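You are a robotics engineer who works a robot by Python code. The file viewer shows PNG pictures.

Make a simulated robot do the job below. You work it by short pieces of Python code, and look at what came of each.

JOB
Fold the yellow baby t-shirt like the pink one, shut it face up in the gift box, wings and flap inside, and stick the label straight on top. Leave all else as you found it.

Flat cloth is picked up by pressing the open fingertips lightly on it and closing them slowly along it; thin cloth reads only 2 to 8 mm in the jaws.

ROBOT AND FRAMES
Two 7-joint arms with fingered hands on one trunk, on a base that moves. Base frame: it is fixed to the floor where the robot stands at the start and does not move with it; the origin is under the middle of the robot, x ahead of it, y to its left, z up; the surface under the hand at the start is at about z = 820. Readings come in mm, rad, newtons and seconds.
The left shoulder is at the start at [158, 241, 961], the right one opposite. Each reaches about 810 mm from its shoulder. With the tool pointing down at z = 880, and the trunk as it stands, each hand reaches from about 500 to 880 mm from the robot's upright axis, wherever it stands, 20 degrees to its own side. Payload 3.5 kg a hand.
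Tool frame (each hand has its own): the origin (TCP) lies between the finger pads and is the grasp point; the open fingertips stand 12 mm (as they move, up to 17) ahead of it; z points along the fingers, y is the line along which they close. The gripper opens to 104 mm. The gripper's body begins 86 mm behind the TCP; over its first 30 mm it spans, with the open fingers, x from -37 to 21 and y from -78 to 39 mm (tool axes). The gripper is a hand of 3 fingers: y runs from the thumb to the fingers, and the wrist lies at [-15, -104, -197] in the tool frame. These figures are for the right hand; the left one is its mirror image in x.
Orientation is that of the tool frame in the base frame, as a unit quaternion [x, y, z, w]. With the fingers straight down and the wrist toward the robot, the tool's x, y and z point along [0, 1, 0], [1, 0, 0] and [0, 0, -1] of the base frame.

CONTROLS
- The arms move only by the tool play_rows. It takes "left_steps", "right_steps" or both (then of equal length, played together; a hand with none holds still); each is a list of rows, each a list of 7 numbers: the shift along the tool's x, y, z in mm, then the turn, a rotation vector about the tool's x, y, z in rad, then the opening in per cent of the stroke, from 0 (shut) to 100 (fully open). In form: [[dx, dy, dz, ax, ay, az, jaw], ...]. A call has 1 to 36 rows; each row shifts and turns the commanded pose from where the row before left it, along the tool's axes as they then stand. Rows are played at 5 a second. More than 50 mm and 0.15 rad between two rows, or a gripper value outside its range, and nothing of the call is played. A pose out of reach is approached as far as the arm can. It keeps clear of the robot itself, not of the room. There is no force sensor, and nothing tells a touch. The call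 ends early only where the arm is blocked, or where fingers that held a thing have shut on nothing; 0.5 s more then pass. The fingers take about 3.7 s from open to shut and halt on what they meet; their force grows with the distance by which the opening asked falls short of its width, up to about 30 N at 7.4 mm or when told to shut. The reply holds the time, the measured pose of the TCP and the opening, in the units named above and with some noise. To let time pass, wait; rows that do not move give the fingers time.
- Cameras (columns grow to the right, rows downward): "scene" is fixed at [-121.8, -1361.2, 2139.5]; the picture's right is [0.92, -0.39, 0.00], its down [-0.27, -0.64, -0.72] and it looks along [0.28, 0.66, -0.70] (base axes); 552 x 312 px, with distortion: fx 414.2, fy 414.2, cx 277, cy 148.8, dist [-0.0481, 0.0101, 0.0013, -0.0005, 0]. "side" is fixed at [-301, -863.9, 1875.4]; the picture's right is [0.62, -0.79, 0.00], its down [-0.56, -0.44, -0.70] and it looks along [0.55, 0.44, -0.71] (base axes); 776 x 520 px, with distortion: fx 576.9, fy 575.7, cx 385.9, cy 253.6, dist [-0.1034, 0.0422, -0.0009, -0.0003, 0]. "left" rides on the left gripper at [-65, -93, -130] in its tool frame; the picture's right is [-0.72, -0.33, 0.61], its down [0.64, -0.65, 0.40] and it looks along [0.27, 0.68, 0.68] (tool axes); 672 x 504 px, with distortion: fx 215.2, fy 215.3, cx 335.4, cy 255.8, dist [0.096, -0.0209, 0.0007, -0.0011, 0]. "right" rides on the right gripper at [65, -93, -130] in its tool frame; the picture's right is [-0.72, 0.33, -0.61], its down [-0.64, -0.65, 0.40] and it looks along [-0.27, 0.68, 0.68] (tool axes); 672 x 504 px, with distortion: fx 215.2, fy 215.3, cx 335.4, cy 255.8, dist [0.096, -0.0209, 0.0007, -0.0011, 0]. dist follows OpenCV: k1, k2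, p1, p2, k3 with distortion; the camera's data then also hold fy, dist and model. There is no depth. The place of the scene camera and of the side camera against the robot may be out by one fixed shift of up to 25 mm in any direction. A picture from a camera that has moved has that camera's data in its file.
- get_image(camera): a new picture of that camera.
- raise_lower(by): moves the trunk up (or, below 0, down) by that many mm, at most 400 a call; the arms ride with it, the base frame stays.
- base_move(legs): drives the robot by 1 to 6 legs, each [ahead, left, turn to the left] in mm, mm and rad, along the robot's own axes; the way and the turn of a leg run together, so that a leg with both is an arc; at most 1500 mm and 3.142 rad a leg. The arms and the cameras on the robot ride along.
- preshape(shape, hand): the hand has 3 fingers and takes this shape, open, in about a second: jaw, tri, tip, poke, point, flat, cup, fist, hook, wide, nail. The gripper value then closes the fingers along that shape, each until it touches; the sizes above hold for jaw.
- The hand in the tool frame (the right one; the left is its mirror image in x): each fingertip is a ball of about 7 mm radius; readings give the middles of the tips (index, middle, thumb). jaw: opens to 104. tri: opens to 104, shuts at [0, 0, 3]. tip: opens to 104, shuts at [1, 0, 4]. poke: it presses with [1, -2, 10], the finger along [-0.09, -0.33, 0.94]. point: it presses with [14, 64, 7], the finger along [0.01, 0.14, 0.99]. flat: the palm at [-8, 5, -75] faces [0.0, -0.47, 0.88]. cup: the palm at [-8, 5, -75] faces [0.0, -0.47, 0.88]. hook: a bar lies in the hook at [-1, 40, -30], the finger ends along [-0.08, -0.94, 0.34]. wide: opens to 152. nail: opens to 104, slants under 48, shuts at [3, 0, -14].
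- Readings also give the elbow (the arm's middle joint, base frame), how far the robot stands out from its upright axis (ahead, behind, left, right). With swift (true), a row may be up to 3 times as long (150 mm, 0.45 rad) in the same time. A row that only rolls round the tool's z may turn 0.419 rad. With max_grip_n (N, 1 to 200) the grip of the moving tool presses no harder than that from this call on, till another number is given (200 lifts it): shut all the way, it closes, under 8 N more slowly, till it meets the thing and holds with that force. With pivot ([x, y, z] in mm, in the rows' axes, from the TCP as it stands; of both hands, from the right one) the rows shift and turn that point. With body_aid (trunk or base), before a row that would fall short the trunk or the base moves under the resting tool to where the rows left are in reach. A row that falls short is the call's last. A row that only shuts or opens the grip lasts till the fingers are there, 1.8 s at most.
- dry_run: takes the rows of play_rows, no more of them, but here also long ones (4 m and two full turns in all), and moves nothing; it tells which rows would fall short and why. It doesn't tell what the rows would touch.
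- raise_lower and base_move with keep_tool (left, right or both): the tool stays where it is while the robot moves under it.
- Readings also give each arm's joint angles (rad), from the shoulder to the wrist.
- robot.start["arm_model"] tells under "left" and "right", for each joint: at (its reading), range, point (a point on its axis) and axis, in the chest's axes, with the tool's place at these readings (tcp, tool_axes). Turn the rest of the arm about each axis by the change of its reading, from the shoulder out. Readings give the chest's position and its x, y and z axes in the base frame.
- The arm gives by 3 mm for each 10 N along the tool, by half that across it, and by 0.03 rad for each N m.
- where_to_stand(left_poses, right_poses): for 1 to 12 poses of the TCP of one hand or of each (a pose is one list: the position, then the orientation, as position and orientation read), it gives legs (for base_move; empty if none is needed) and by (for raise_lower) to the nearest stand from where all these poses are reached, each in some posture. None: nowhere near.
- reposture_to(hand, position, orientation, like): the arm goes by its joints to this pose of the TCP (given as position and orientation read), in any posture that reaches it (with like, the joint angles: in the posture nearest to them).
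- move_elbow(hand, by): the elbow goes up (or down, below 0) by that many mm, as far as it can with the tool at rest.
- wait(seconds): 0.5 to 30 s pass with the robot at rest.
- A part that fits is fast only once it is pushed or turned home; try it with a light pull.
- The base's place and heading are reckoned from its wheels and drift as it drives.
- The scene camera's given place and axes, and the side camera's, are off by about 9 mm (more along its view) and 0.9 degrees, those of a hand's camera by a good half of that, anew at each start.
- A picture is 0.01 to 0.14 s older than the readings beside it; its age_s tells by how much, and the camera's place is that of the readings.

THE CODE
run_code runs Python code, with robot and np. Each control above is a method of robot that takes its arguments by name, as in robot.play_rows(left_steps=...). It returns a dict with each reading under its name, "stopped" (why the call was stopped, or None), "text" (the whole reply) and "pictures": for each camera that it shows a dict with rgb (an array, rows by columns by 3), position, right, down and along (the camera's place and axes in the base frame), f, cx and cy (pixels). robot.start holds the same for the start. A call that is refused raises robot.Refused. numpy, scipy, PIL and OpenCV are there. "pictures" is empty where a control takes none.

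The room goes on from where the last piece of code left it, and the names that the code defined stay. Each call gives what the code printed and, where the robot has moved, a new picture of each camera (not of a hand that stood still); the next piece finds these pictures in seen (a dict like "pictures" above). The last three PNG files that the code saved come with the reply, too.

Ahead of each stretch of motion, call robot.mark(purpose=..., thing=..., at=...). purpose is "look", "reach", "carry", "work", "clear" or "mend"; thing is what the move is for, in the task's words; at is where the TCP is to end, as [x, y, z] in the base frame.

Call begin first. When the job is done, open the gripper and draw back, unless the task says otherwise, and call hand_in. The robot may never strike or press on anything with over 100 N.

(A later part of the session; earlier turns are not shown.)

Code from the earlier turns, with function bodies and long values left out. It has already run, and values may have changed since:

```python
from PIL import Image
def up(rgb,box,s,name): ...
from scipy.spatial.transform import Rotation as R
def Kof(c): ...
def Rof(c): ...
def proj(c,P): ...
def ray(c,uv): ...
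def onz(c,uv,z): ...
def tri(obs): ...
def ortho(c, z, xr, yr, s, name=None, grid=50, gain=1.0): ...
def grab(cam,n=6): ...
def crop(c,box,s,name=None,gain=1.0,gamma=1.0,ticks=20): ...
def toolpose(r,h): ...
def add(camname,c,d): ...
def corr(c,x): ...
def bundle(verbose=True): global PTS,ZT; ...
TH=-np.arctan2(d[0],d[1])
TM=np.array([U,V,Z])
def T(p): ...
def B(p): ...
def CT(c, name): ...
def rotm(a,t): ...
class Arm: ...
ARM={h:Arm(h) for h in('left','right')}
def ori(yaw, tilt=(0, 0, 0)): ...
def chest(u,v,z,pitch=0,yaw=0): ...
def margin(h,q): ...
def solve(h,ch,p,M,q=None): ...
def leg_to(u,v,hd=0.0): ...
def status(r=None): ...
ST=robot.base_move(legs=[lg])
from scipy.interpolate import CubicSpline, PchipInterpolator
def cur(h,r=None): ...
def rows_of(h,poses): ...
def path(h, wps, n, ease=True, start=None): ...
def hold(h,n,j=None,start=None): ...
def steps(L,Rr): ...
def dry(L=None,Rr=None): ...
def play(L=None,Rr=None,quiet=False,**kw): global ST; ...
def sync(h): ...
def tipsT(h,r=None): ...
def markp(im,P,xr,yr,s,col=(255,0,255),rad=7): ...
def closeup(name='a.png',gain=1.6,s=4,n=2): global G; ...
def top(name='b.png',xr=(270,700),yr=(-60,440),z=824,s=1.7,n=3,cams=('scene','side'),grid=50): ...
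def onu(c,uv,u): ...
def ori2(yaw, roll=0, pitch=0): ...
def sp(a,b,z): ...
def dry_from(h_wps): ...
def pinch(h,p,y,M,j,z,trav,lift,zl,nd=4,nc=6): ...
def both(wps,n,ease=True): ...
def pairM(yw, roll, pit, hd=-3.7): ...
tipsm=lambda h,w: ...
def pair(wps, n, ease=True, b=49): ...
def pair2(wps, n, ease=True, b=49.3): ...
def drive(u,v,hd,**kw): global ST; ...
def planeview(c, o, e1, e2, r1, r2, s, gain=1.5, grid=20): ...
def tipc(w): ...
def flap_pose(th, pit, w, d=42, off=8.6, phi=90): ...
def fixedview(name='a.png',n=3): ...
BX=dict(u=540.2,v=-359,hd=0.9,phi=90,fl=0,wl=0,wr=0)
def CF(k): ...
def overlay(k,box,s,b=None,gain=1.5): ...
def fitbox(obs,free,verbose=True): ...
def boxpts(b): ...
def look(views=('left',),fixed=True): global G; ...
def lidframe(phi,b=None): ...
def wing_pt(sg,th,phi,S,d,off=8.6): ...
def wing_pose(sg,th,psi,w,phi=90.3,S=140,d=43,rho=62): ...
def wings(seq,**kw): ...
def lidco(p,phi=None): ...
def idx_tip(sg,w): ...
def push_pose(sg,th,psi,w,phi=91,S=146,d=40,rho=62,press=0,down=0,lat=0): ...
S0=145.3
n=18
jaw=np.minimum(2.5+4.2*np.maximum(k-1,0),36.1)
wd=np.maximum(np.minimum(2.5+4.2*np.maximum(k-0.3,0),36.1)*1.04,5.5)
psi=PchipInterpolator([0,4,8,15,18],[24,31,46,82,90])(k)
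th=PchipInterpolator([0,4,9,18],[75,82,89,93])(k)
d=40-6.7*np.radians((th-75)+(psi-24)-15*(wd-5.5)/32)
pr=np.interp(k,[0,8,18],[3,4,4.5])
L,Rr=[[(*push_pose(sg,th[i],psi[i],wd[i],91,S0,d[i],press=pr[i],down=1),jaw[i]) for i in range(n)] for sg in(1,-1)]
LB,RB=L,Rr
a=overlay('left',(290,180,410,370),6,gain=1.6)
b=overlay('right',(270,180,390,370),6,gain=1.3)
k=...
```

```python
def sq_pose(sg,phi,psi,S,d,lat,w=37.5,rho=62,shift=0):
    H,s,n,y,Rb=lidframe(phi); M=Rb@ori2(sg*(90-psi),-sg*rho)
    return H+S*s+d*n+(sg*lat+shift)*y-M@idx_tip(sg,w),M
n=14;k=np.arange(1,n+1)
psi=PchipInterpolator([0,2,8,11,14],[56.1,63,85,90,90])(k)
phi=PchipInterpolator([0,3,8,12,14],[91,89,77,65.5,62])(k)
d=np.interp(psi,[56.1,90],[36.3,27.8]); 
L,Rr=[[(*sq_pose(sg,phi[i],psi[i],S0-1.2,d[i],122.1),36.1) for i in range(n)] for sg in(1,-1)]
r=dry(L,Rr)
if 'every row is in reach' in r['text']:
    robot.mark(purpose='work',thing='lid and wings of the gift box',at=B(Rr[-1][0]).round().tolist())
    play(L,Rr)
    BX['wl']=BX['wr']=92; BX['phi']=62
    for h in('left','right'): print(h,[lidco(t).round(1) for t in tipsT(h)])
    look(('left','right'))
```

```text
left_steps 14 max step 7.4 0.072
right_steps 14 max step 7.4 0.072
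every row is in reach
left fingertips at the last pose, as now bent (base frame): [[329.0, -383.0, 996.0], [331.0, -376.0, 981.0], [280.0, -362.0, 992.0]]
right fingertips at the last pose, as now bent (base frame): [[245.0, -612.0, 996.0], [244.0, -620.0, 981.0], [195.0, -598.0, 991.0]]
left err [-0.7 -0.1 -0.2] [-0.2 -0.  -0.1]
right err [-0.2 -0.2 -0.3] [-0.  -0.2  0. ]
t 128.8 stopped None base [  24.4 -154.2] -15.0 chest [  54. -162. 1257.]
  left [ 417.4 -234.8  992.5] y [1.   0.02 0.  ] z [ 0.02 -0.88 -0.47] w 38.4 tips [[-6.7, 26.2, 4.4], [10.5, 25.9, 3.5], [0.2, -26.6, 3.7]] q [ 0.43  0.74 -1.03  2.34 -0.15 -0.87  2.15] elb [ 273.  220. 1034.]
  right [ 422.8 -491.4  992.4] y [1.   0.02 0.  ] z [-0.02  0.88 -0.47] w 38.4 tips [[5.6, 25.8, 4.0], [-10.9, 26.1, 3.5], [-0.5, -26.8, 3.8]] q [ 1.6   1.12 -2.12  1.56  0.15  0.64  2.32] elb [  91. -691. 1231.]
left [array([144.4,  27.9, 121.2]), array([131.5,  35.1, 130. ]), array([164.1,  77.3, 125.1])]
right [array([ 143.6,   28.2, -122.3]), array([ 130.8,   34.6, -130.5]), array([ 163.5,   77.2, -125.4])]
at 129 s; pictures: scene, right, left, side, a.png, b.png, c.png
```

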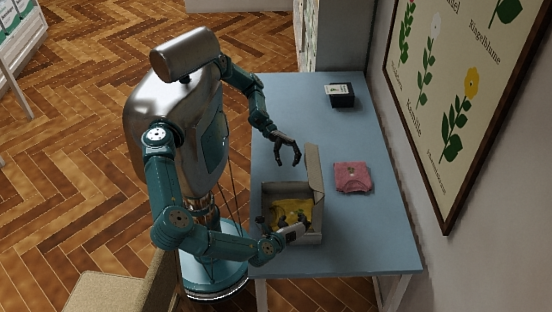

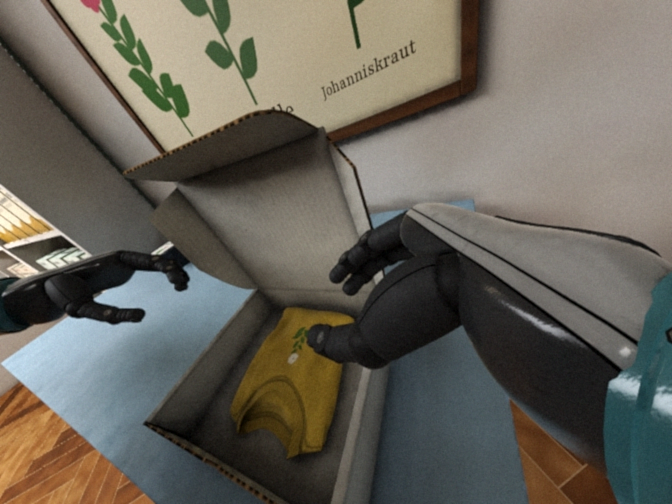

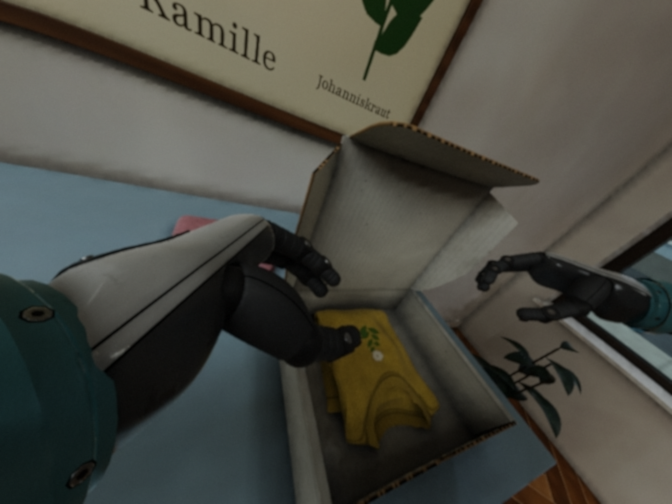

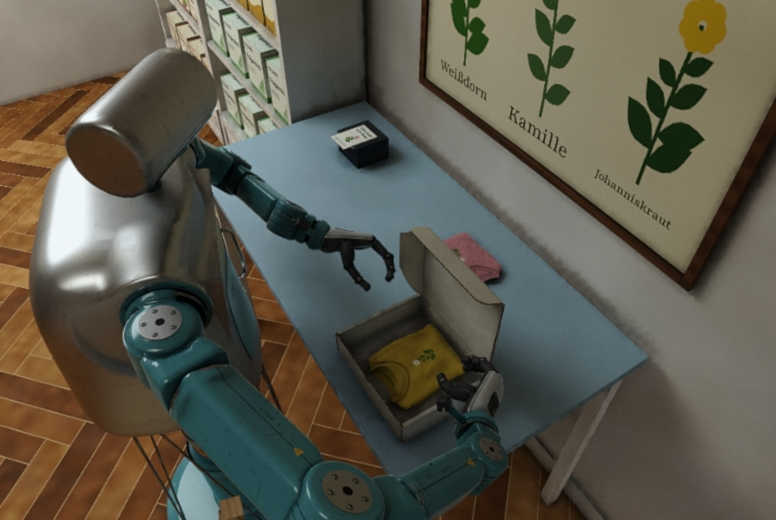

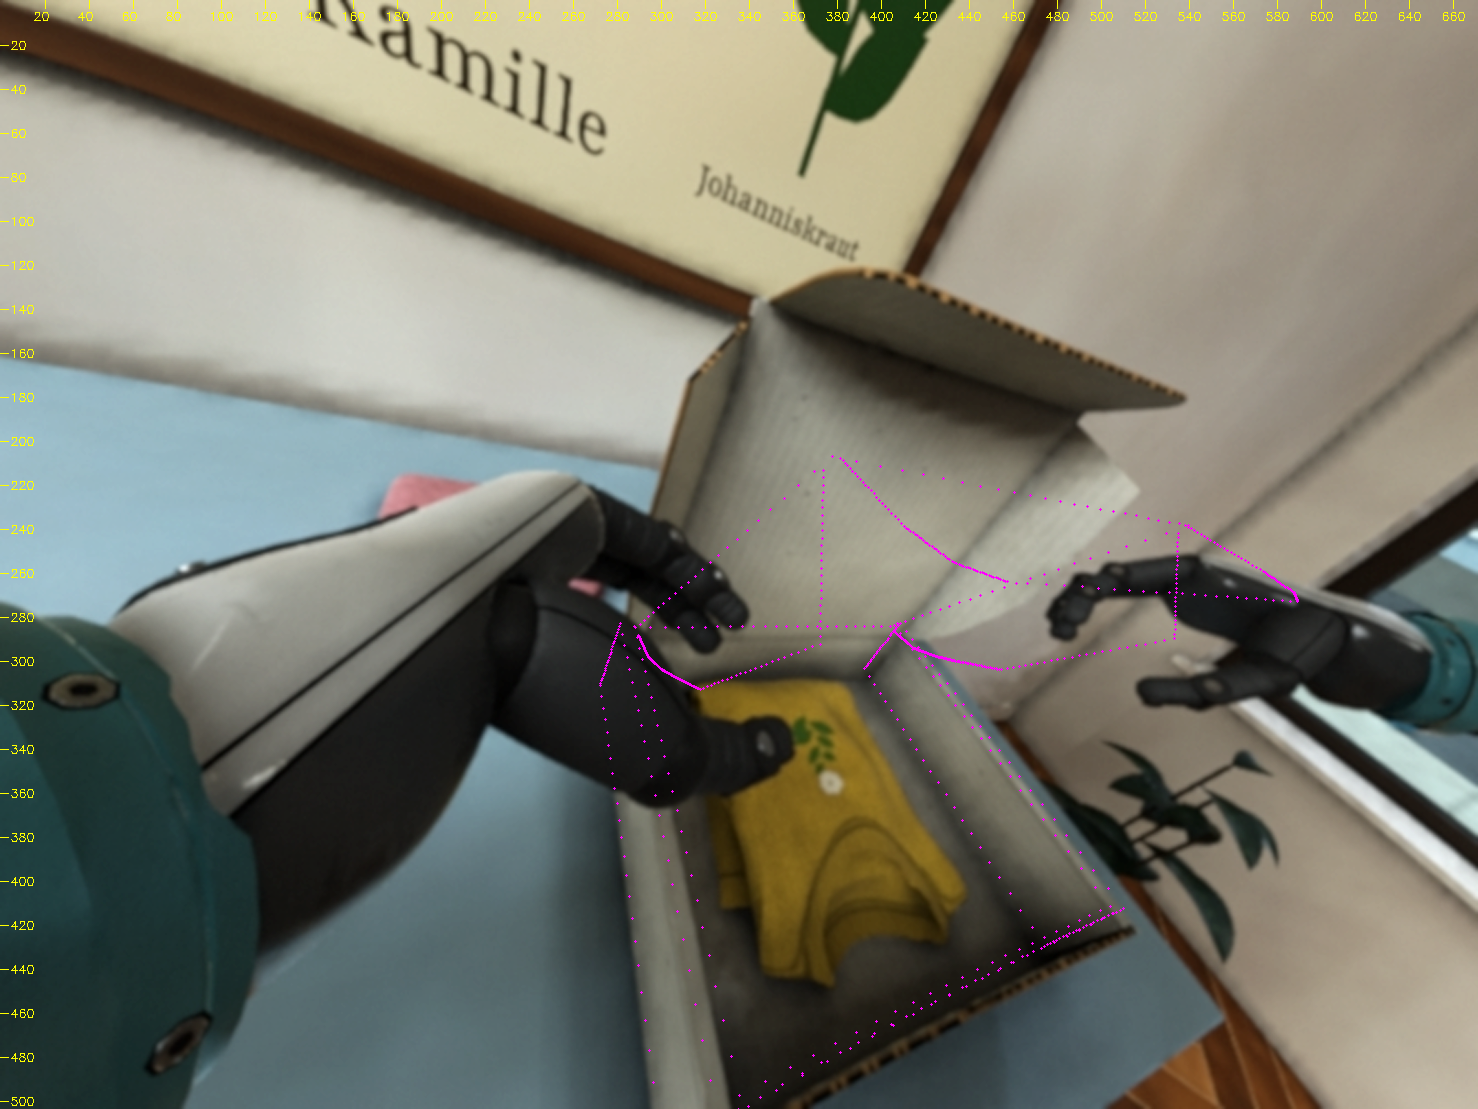

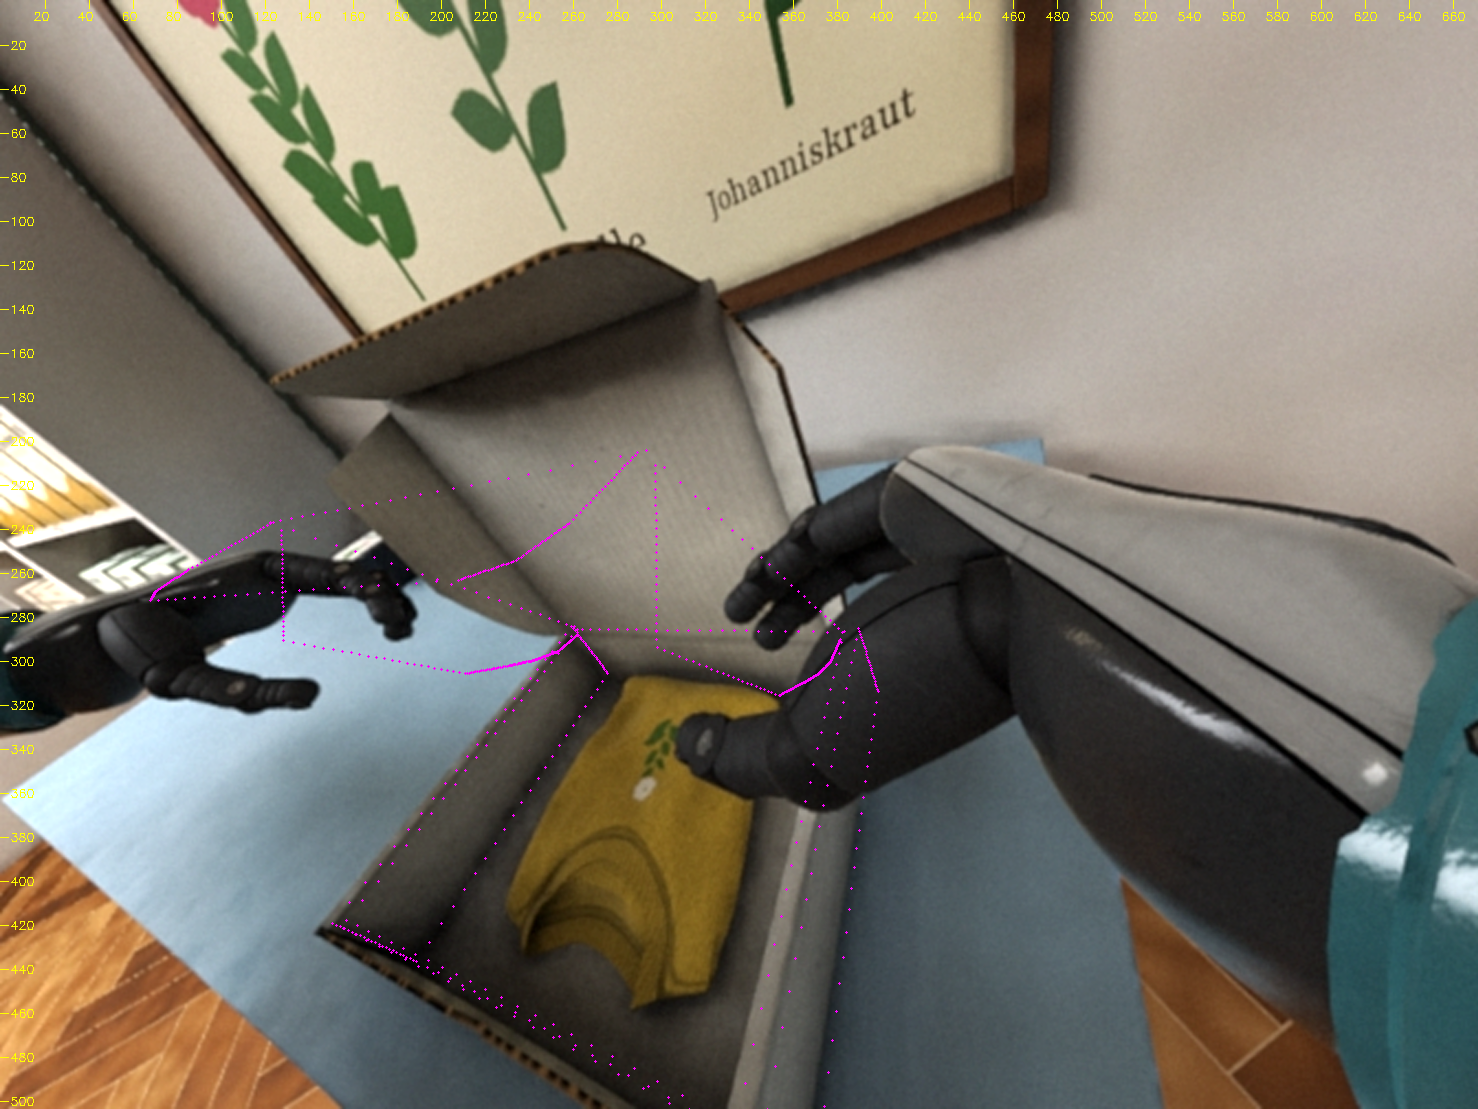

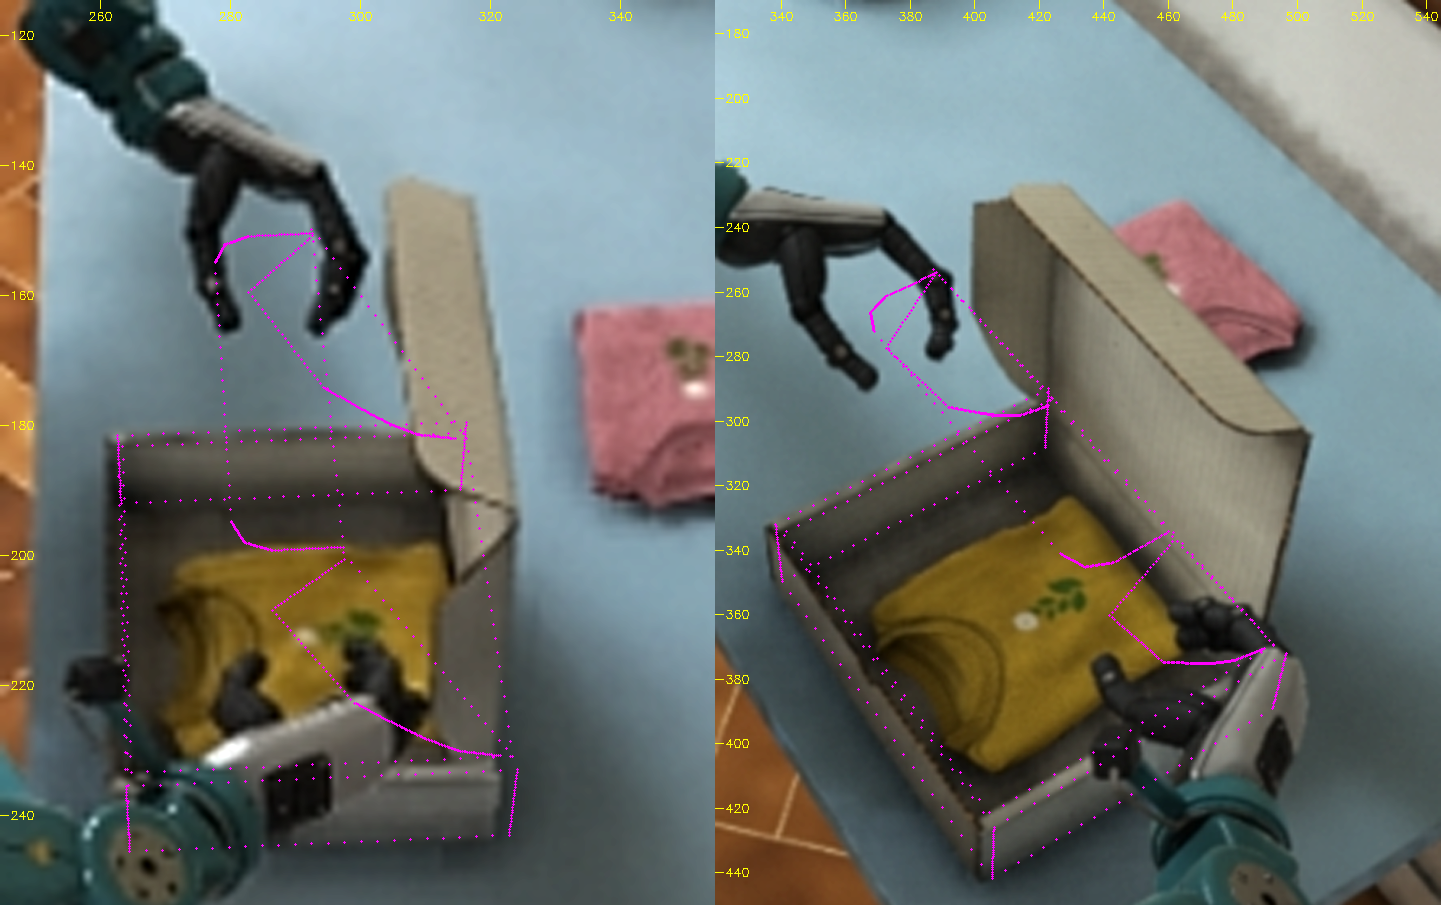

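```python
G={k:grab(k,6) for k in('left','right','scene','side')}
crop(G['left'],(380,160,560,320),8,'a.png',1.7)
crop(G['right'],(110,160,290,320),8,'b.png',1.4)
for k in('left','right'):
    for h in('left','right'): print(k,h,proj(CF(k),tipsT(h)).round(1).tolist())
```

```text
left left [[333.7, 274.0], [319.6, 285.6], [349.9, 331.6]]
left right [[488.2, 278.3], [483.7, 285.1], [523.4, 312.9]]
right left [[176.6, 278.6], [180.9, 286.4], [138.1, 314.9]]
right right [[339.6, 275.8], [353.4, 287.1], [322.1, 335.5]]
at 129 s; pictures: a.png, b.png
```

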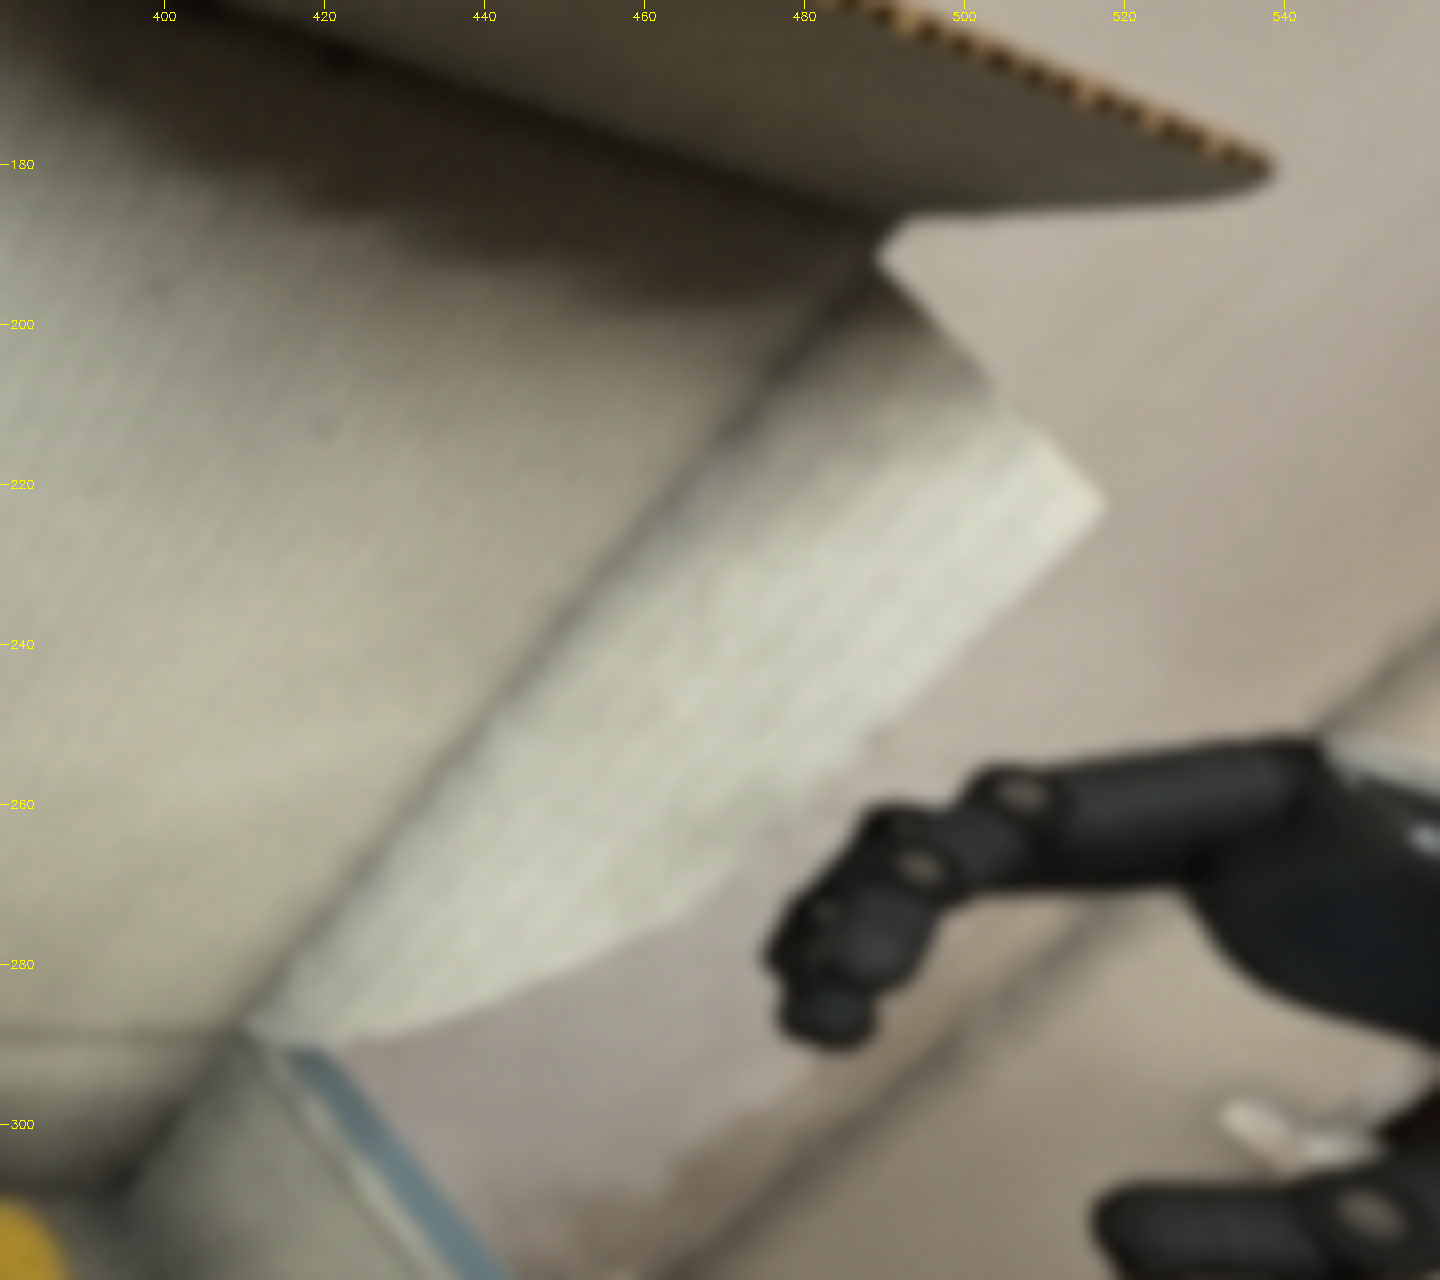

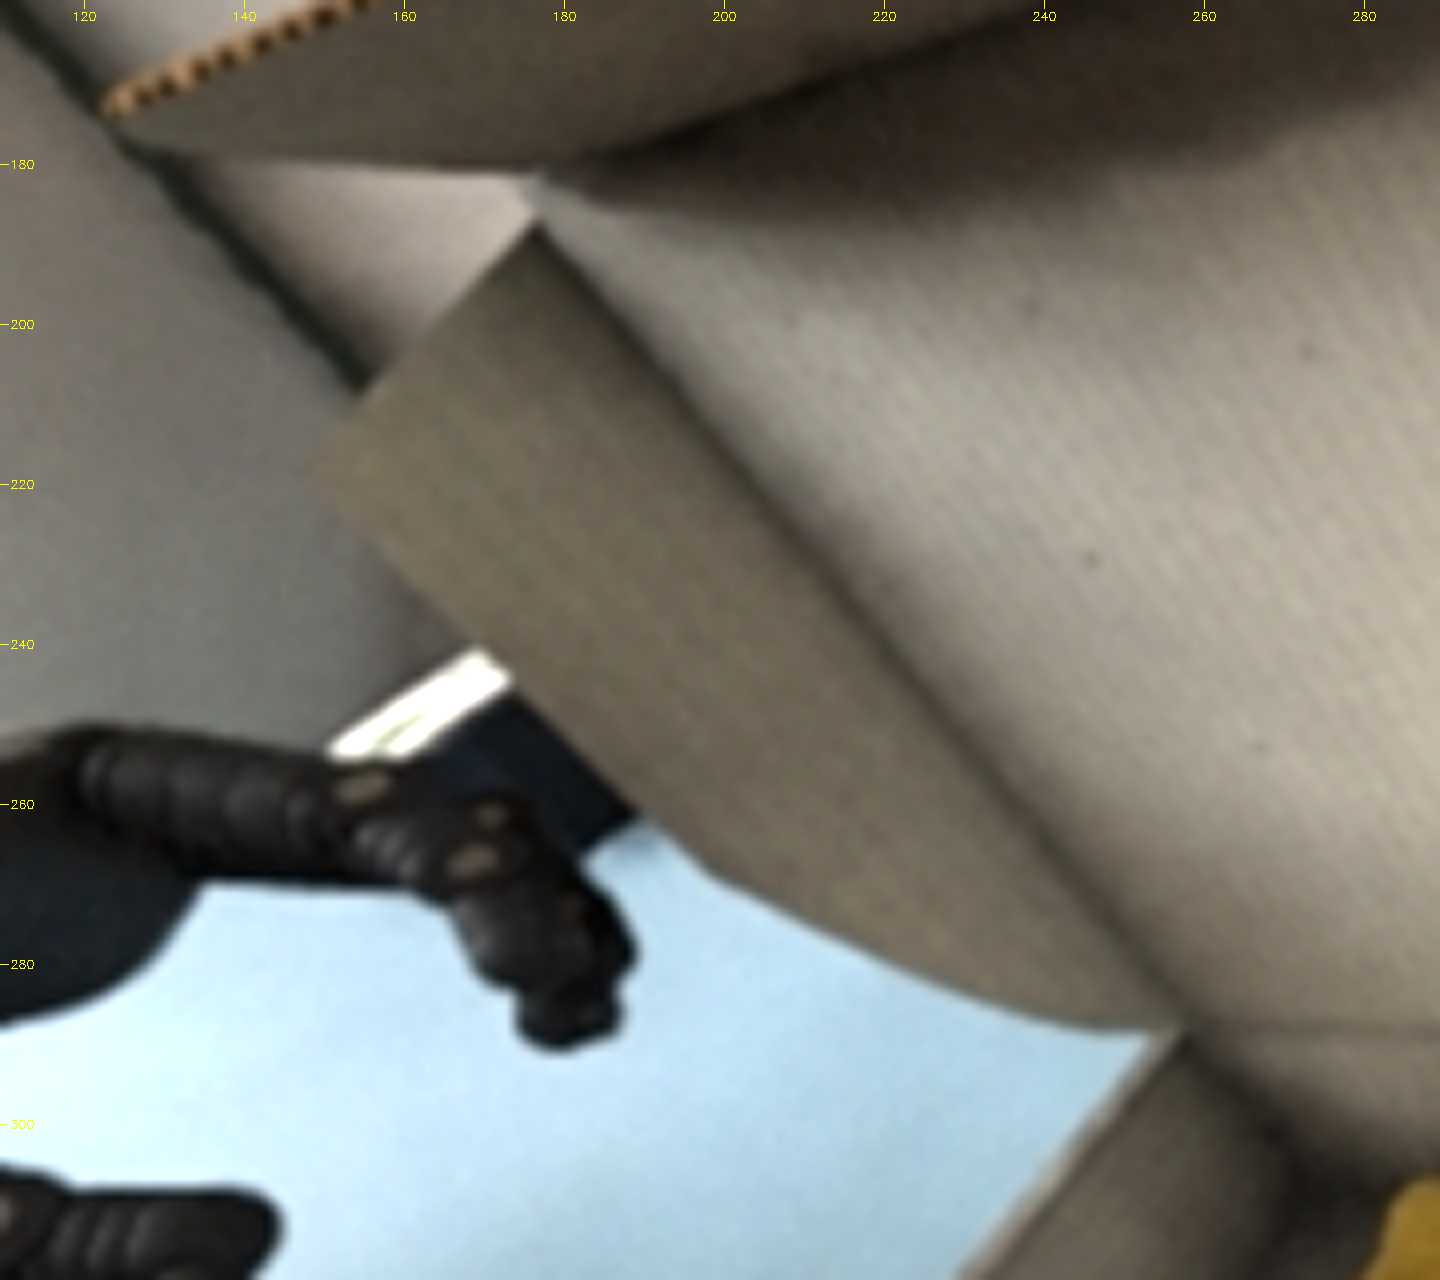

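```python
BX.update(phi=87,wl=55,wr=55)
obs=[('left','hR',(409,288)),('left','cR',(494,186)),('left','w5R',(517.5,222.5)),('left','w4R',(466,274)),('left','w6R',(489,191)),('left','tFR',(514,423)),
('right','hL',(257.5,287.5)),('right','cL',(175,181)),('right','w5L',(147.5,218)),('right','w4L',(199,269)),('right','w6L',(177,187.5)),('right','tFL',(143,423)),
('left','cL',(343,134)),('left','w5L',(312,173)),('right','cR',(325,126)),('right','w5R',(355,165))]
fitbox(obs,['u','v','hd','phi','wl','wr'])
for k in('left','right'): Image.fromarray(overlay(k,(100,80,572,504),3,gain=1.5 if k=='left' else 1.2)).save('a.png' if k=='left' else 'b.png')
a=overlay('scene',(245,115,355,255),6.5);b=overlay('side',(320,170,545,452),910/282)
Image.fromarray(np.hstack([a[:905],b[:905]])).save('c.png')
```

```text
{'u': 530.8, 'v': -359.4, 'hd': 0.2, 'phi': 89.1, 'fl': 62.7, 'wl': 52.8, 'wr': 51.9} res [2.8 1.9 0.4 2.3 1.7 1.8 4.4 2.2 1.6 2.4 0.4 1.2 3.  4.4 4.1 4.6]
at 129 s; pictures: a.png, b.png, c.png
```

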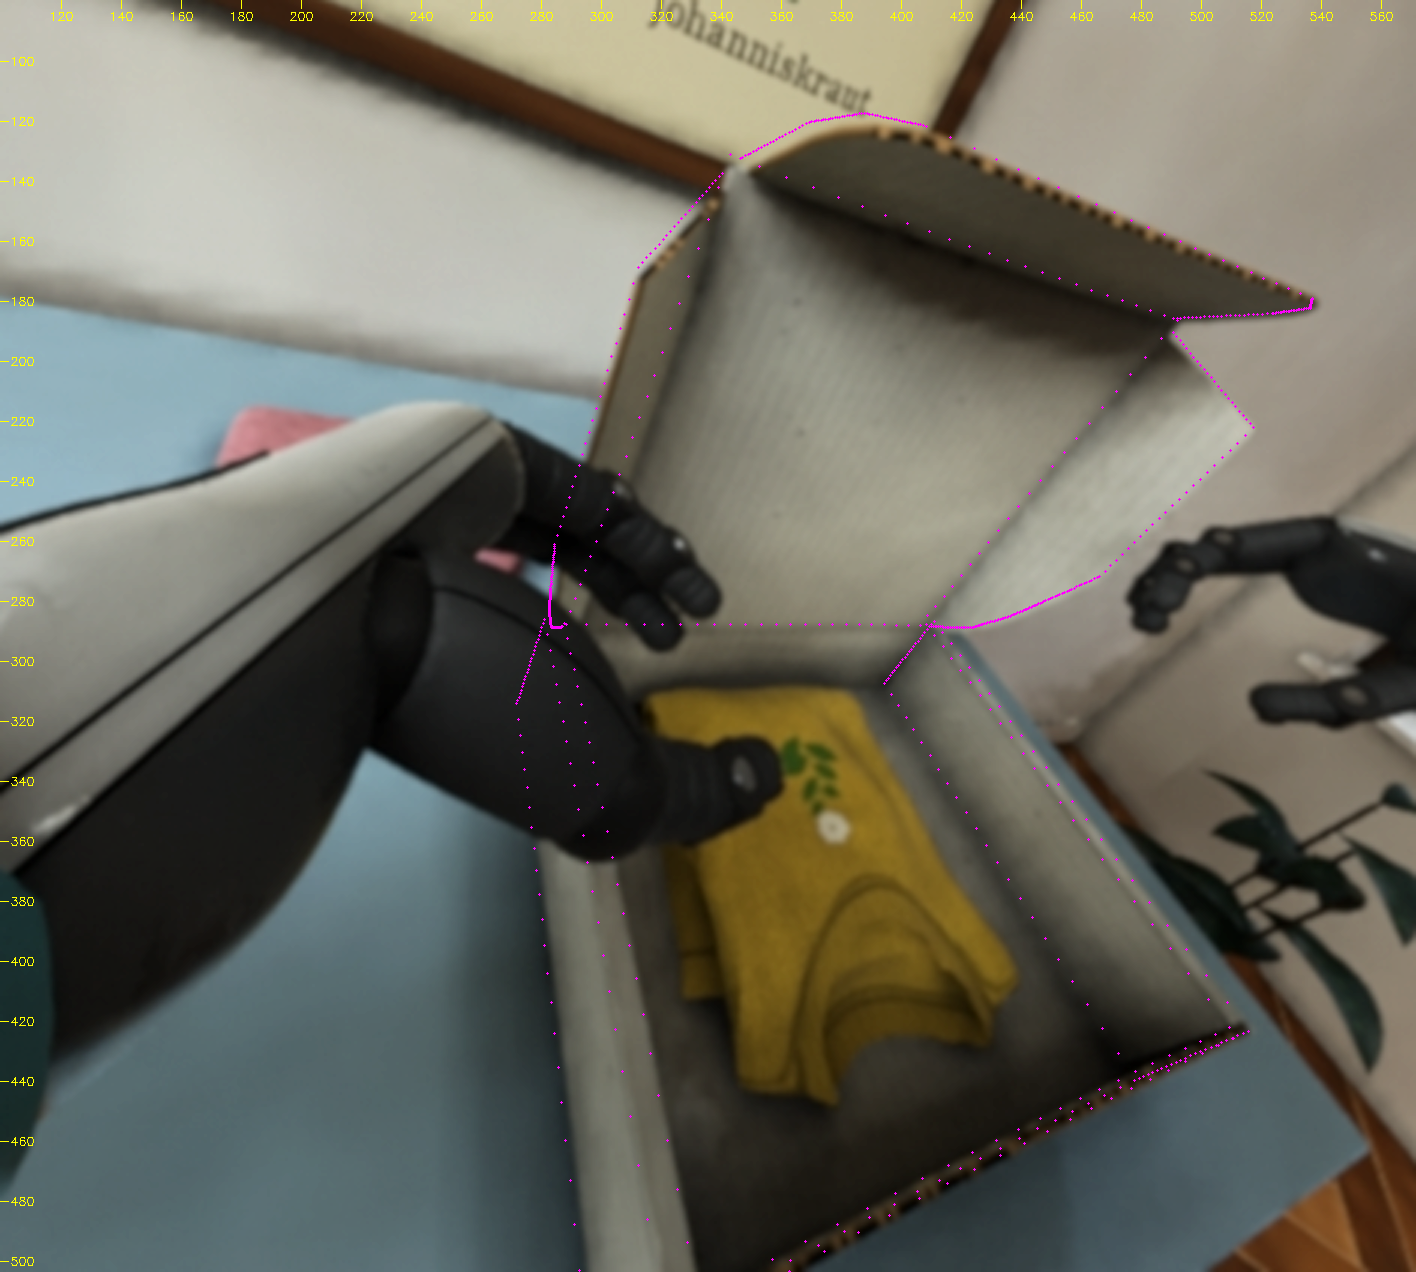

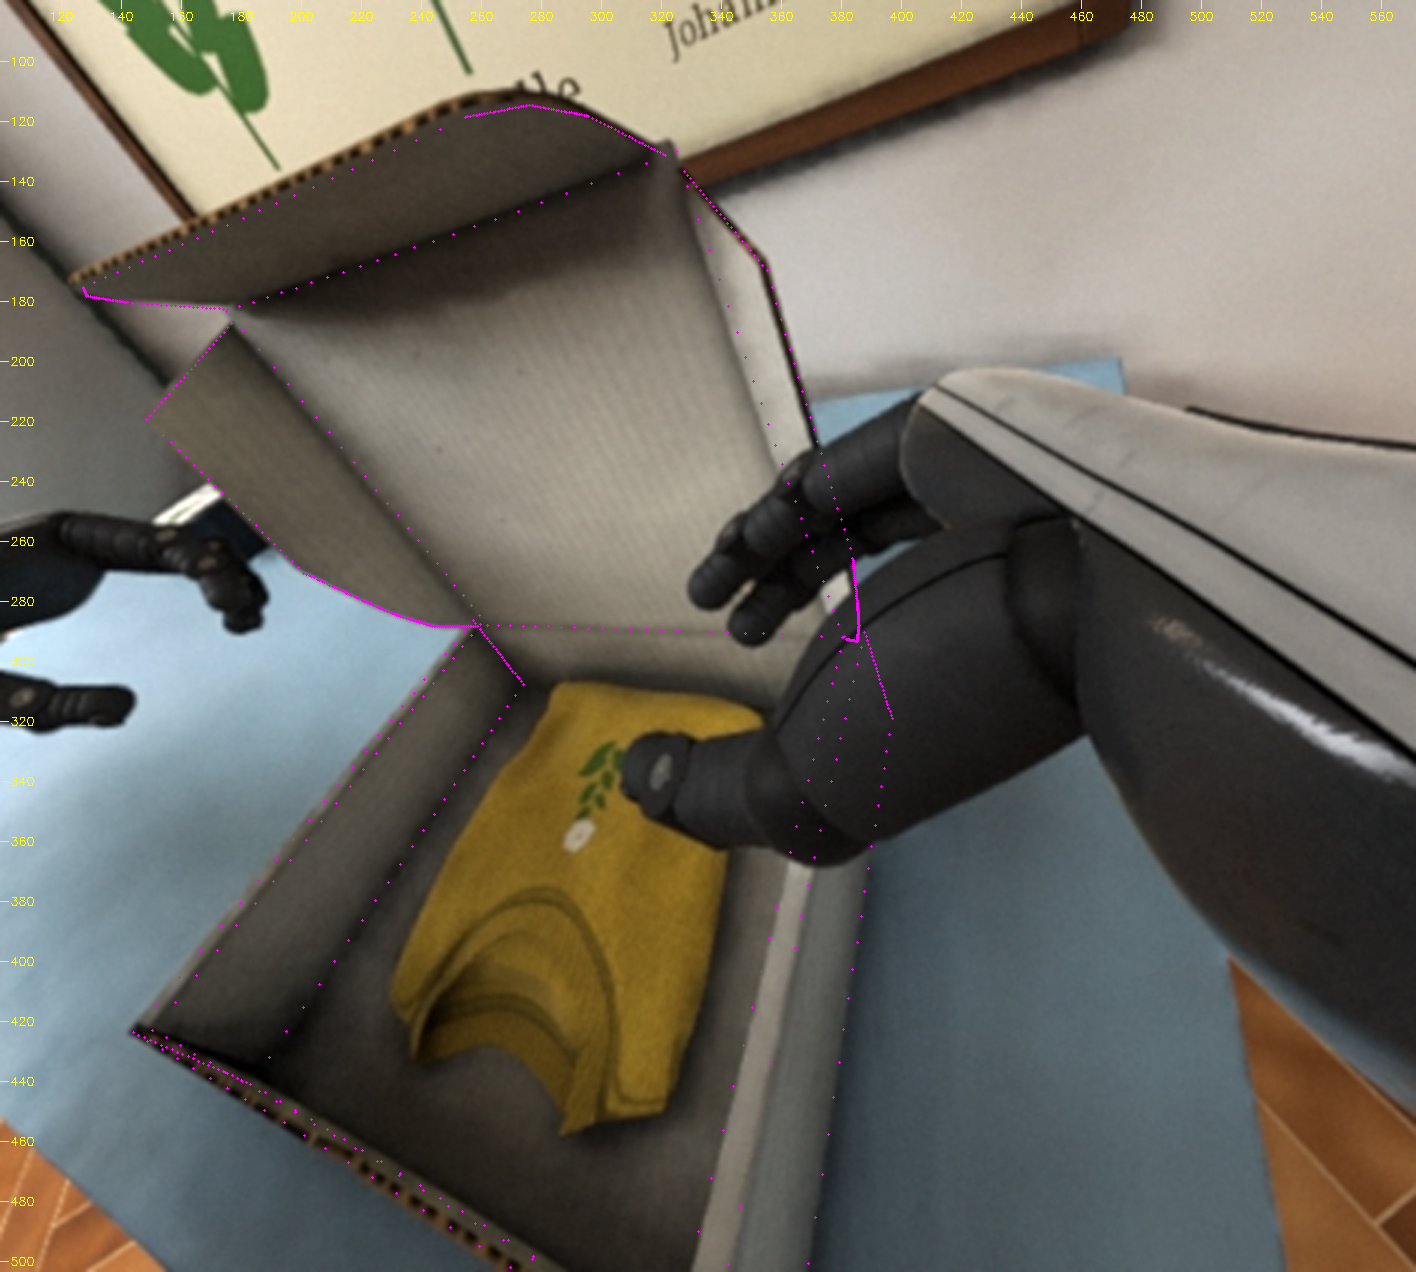

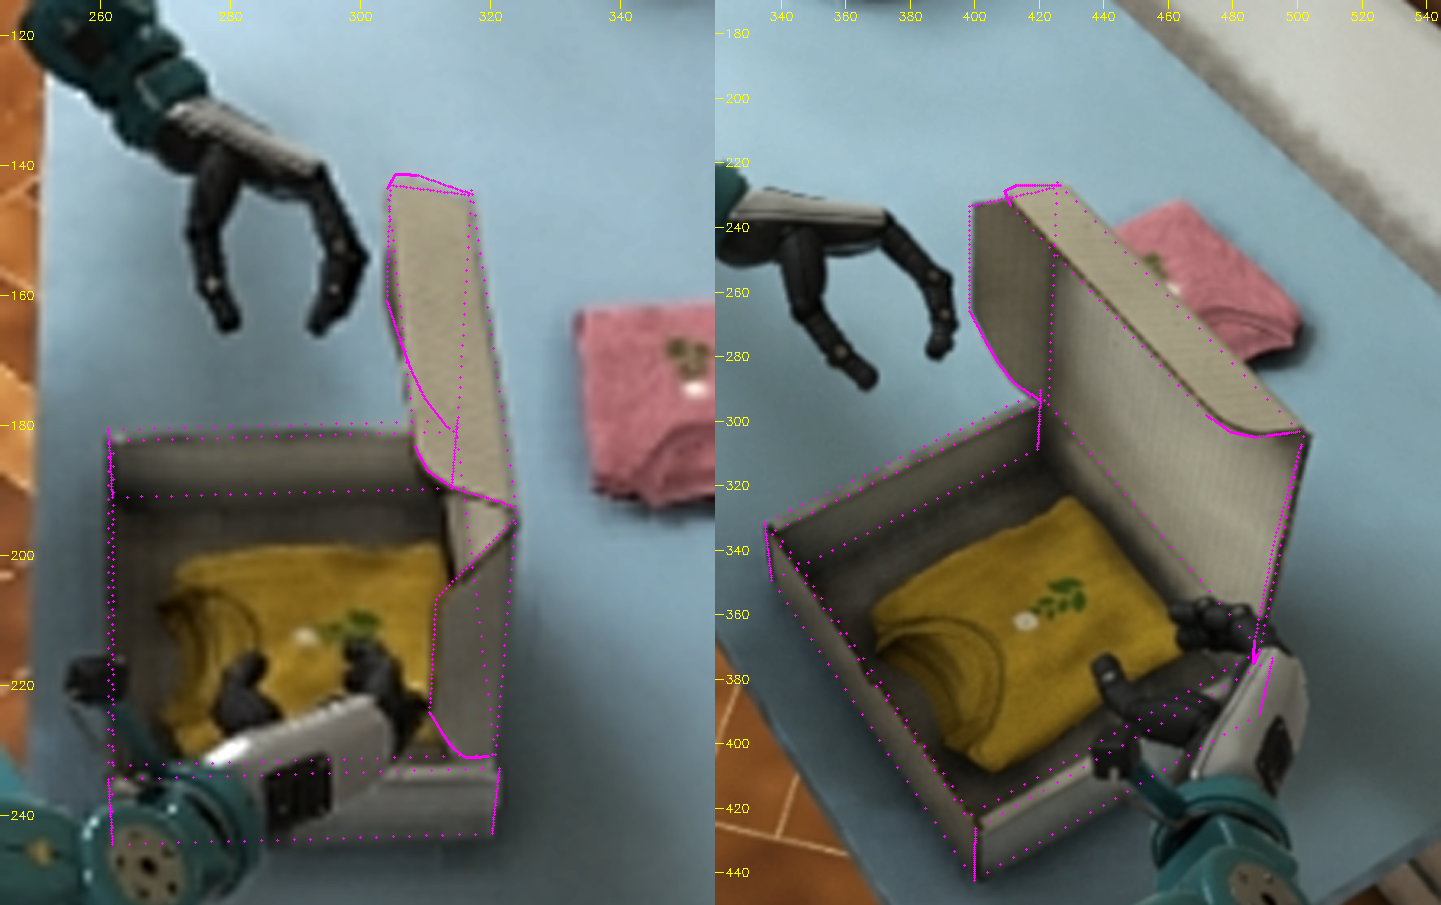

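```python
def chest_at(u,v,hd,dz=0):
    x,y,h=ST['robot x, y, heading']; b=T([x,y,0]); c=T(ST['chest position']); A=TM@np.array(ST['chest axes']).T
    Rz=R.from_euler('z',np.radians(hd)-(h-TH)).as_matrix()
    return np.array([u,v,dz])+Rz@(c-b),Rz@A
def chain(h,poses,stand,q=None,center=0.15):
    c,A=chest_at(*stand); q=np.array(q if q is not None else ST[h+'_joint angles']); out=[]
    for ps in poses:
        q,e,P=ARM[h].ik(A.T@(ps[0]-c),A.T@ps[1],q,center=center); P=c+P@A.T
        out.append((q.copy(),e,P))
    return out
def report(h,poses,stand,q=None):
    o=chain(h,poses,stand,q)
    for q,e,P in o: print('  ',h[0],q.round(2),'err',round(e,1),'elb',P[3].round(0),'wr',P[5].round(0),'r',np.hypot(*(P[3][:2]-stand[:2])).round(0),np.hypot(*(P[5][:2]-stand[:2])).round(0))
    return o[-1][0]
def pinch_pose(sg,th,phi,w,S=165,d=38,al=38,be=22,thr=None,inside='thumb',off=0):
    H,s,n,y,Rb=lidframe(phi); t=np.radians(th if thr is None else thr); a=np.radians(al); b=np.radians(be)
    e=sg*y*np.cos(t)+n*np.sin(t); N=sg*y*np.sin(t)-n*np.cos(t); z0=-(np.cos(a)*s+np.sin(a)*e)
    z=z0*np.cos(b)-N*np.sin(b); Y=N*np.cos(b)+z0*np.sin(b)
    if inside!='thumb': Y=-Y
    M=np.c_[np.cross(Y,z),Y,z]
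    return wing_pt(sg,th,phi,S,d,off)-M@np.array([0,0,3.3]),M
print(chest_at(24.4,-154.2,-15)[0])
for stand in [(24.4,-154.2,-15,0),(-130,-140,-25,-60)]:
  for ins,al,be in(('thumb',38,22),('fingers',45,-10)):
    print(stand,ins)
    for sg,h in((1,'left'),(-1,'right')):
        ps=[pinch_pose(sg,th,phi,5,al=al,be=be,thr=thr,inside=ins) for th,thr,phi in[(52,60,89),(93,90,89),(93,90,60),(93,90,35)]]
        q0=np.array(ST[h+'_joint angles']); 
        if ins!='thumb': q0[6]-=2.5
        report(h,ps,stand,q0)
```

```text
[  53.79810073 -162.25677811 1257.3       ]
(24.4, -154.2, -15, 0) thumb
   l [ 0.5  -0.11 -0.57  2.19 -0.38 -2.    1.74] err 0.0 elb [258. -18. 992.] wr [ 353. -162. 1212.] r 270.0 329.0
   l [ 0.47 -0.4  -0.64  1.88 -0.95 -2.01  2.04] err 32.4 elb [ 218.  -95. 1012.] wr [ 342. -261. 1202.] r 203.0 335.0
   l [-0.03 -0.27 -0.98  1.91 -1.44 -1.59  2.53] err 0.0 elb [ 92. -31. 971.] wr [ 201. -266. 1076.] r 140.0 209.0
   l [ 0.08 -0.09 -1.23  1.45 -1.65 -1.76  3.  ] err 61.4 elb [128.  10. 958.] wr [ 149. -266.  919.] r 194.0 168.0
   r [ 1.53  1.08 -1.56  1.92  1.08 -0.87  1.88] err 0.0 elb [ 107. -686. 1235.] wr [ 354. -557. 1212.] r 539.0 521.0
   r [ 1.06  0.82 -1.01  2.13  0.59 -1.6   2.44] err 0.0 elb [ 146. -646. 1142.] wr [ 337. -454. 1212.] r 507.0 433.0
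   r [-0.15  0.44 -0.21  2.39 -0.21 -0.96  2.05] err 0.0 elb [ -56. -508.  981.] wr [ 201. -454. 1076.] r 363.0 348.0
   r [-0.43  0.03  0.04  1.97 -0.11  0.17  1.73] err 0.0 elb [-112. -377.  980.] wr [ 150. -454.  919.] r 261.0 325.0
(24.4, -154.2, -15, 0) fingers
   l [ 1.09  0.71 -1.1   2.2   0.84 -1.07 -0.65] err 0.0 elb [ 387.  180. 1134.] wr [ 406.  -89. 1208.] r 493.0 387.0
   l [ 1.27  0.41 -1.37  2.16  0.43 -1.53  0.09] err 0.0 elb [ 419.   88. 1152.] wr [ 345. -176. 1207.] r 463.0 321.0
   l [ 0.42  0.24 -1.31  2.22 -0.8  -1.42 -0.41] err 0.0 elb [247.  81. 975.] wr [ 210. -177. 1076.] r 324.0 187.0
   l [ 0.14  0.23 -1.35  1.77 -1.65 -1.15  0.01] err 0.0 elb [167. 101. 956.] wr [ 158. -177.  923.] r 292.0 136.0
   r [ 1.57  0.99 -1.6   1.52 -0.81  0.97  0.81] err 0.0 elb [ 133. -677. 1238.] wr [ 407. -630. 1208.] r 534.0 611.0
   r [ 1.45  1.08 -1.47  1.98 -1.72  0.62  2.01] err 0.0 elb [ 105. -686. 1223.] wr [ 346. -543. 1207.] r 538.0 505.0
   r [-0.09  0.91 -0.2   2.24 -1.99  0.37  1.35] err 0.0 elb [ -56. -625. 1064.] wr [ 212. -544. 1076.] r 477.0 432.0
   r [ 0.39  1.14 -1.32  1.87 -2.13 -0.85  1.24] err 0.0 elb [  -6. -666. 1112.] wr [ 159. -544.  923.] r 513.0 412.0
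(-130, -140, -25, -60) thumb
   l [ 1.15  0.54 -0.82  1.82  0.49 -1.82  2.3 ] err 0.0 elb [ 297.   79. 1082.] wr [ 353. -162. 1212.] r 480.0 484.0
   l [ 0.95 -0.18 -0.33  1.55 -0.61 -2.01  2.08] err 20.2 elb [ 209. -103. 1024.] wr [ 336. -266. 1212.] r 341.0 483.0
   l [ 0.39 -0.22 -0.58  1.87 -1.15 -1.61  2.33] err 0.0 elb [ 81. -64. 925.] wr [ 201. -266. 1076.] r 224.0 354.0
   l [ 0.22 -0.07 -0.78  1.6  -1.56 -1.48  2.99] err 0.0 elb [ 53.  -4. 901.] wr [ 150. -267.  919.] r 228.0 307.0
   r [ 2.26 -0.04 -2.57  1.08  0.67  0.41  3.  ] err 401.4 elb [  63. -466. 1345.] wr [ 332. -446. 1269.] r 379.0 554.0
   r [ 2.61 -0.36 -2.57  1.63  1.39  0.15  3.  ] err 560.4 elb [  29. -346. 1406.] wr [ 241. -282. 1235.] r 260.0 398.0
   r [ 0.7   0.31 -0.65  1.77 -0.03 -1.04  2.12] err 0.0 elb [ -47. -526.  969.] wr [ 201. -454. 1076.] r 395.0 457.0
   r [ 0.21 -0.03 -0.21  1.62 -0.29 -0.13  1.87] err 0.0 elb [-122. -392.  900.] wr [ 150. -454.  919.] r 253.0 421.0
(-130, -140, -25, -60) fingers
   l [ 1.3   0.84 -1.03  1.75  1.26 -0.98 -1.02] err 0.0 elb [ 296.  157. 1131.] wr [ 406.  -89. 1208.] r 519.0 538.0
   l [ 1.42  0.64 -1.21  1.82  0.7  -1.27 -0.19] err 0.0 elb [ 313.   94. 1143.] wr [ 345. -176. 1207.] r 501.0 476.0
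   l [ 0.97  0.57 -1.27  2.15 -0.27 -1.45 -0.13] err 0.0 elb [ 269.   93. 1031.] wr [ 210. -177. 1076.] r 462.0 342.0
   l [ 0.48  0.44 -1.21  1.89 -1.2  -1.18 -0.06] err 0.0 elb [168. 103. 937.] wr [ 158. -177.  923.] r 384.0 291.0
   r [ 1.69 -0.02 -1.99  0.03 -0.21  1.51  0.44] err 72.8 elb [ 101. -477. 1191.] wr [ 349. -605. 1206.] r 409.0 668.0
   r [-1.15 -0.4  -2.57  0.03 -1.12  2.01 -2.79] err 2012.0 elb [-370. -148. 1131.] wr [-548.   44. 1031.] r 240.0 456.0
   r [ 0.83 -0.4  -0.32  0.03 -0.15  2.01 -2.92] err 852.1 elb [  53. -351. 1011.] wr [ 243. -325.  807.] r 280.0 416.0
   r [ 1.62 -0.4   2.57  1.47  2.81  1.89 -1.11] err 15.3 elb [ 114. -405. 1159.] wr [ 157. -551.  925.] r 360.0 502.0
at 129 s; pictures: none, as the robot has not moved
```

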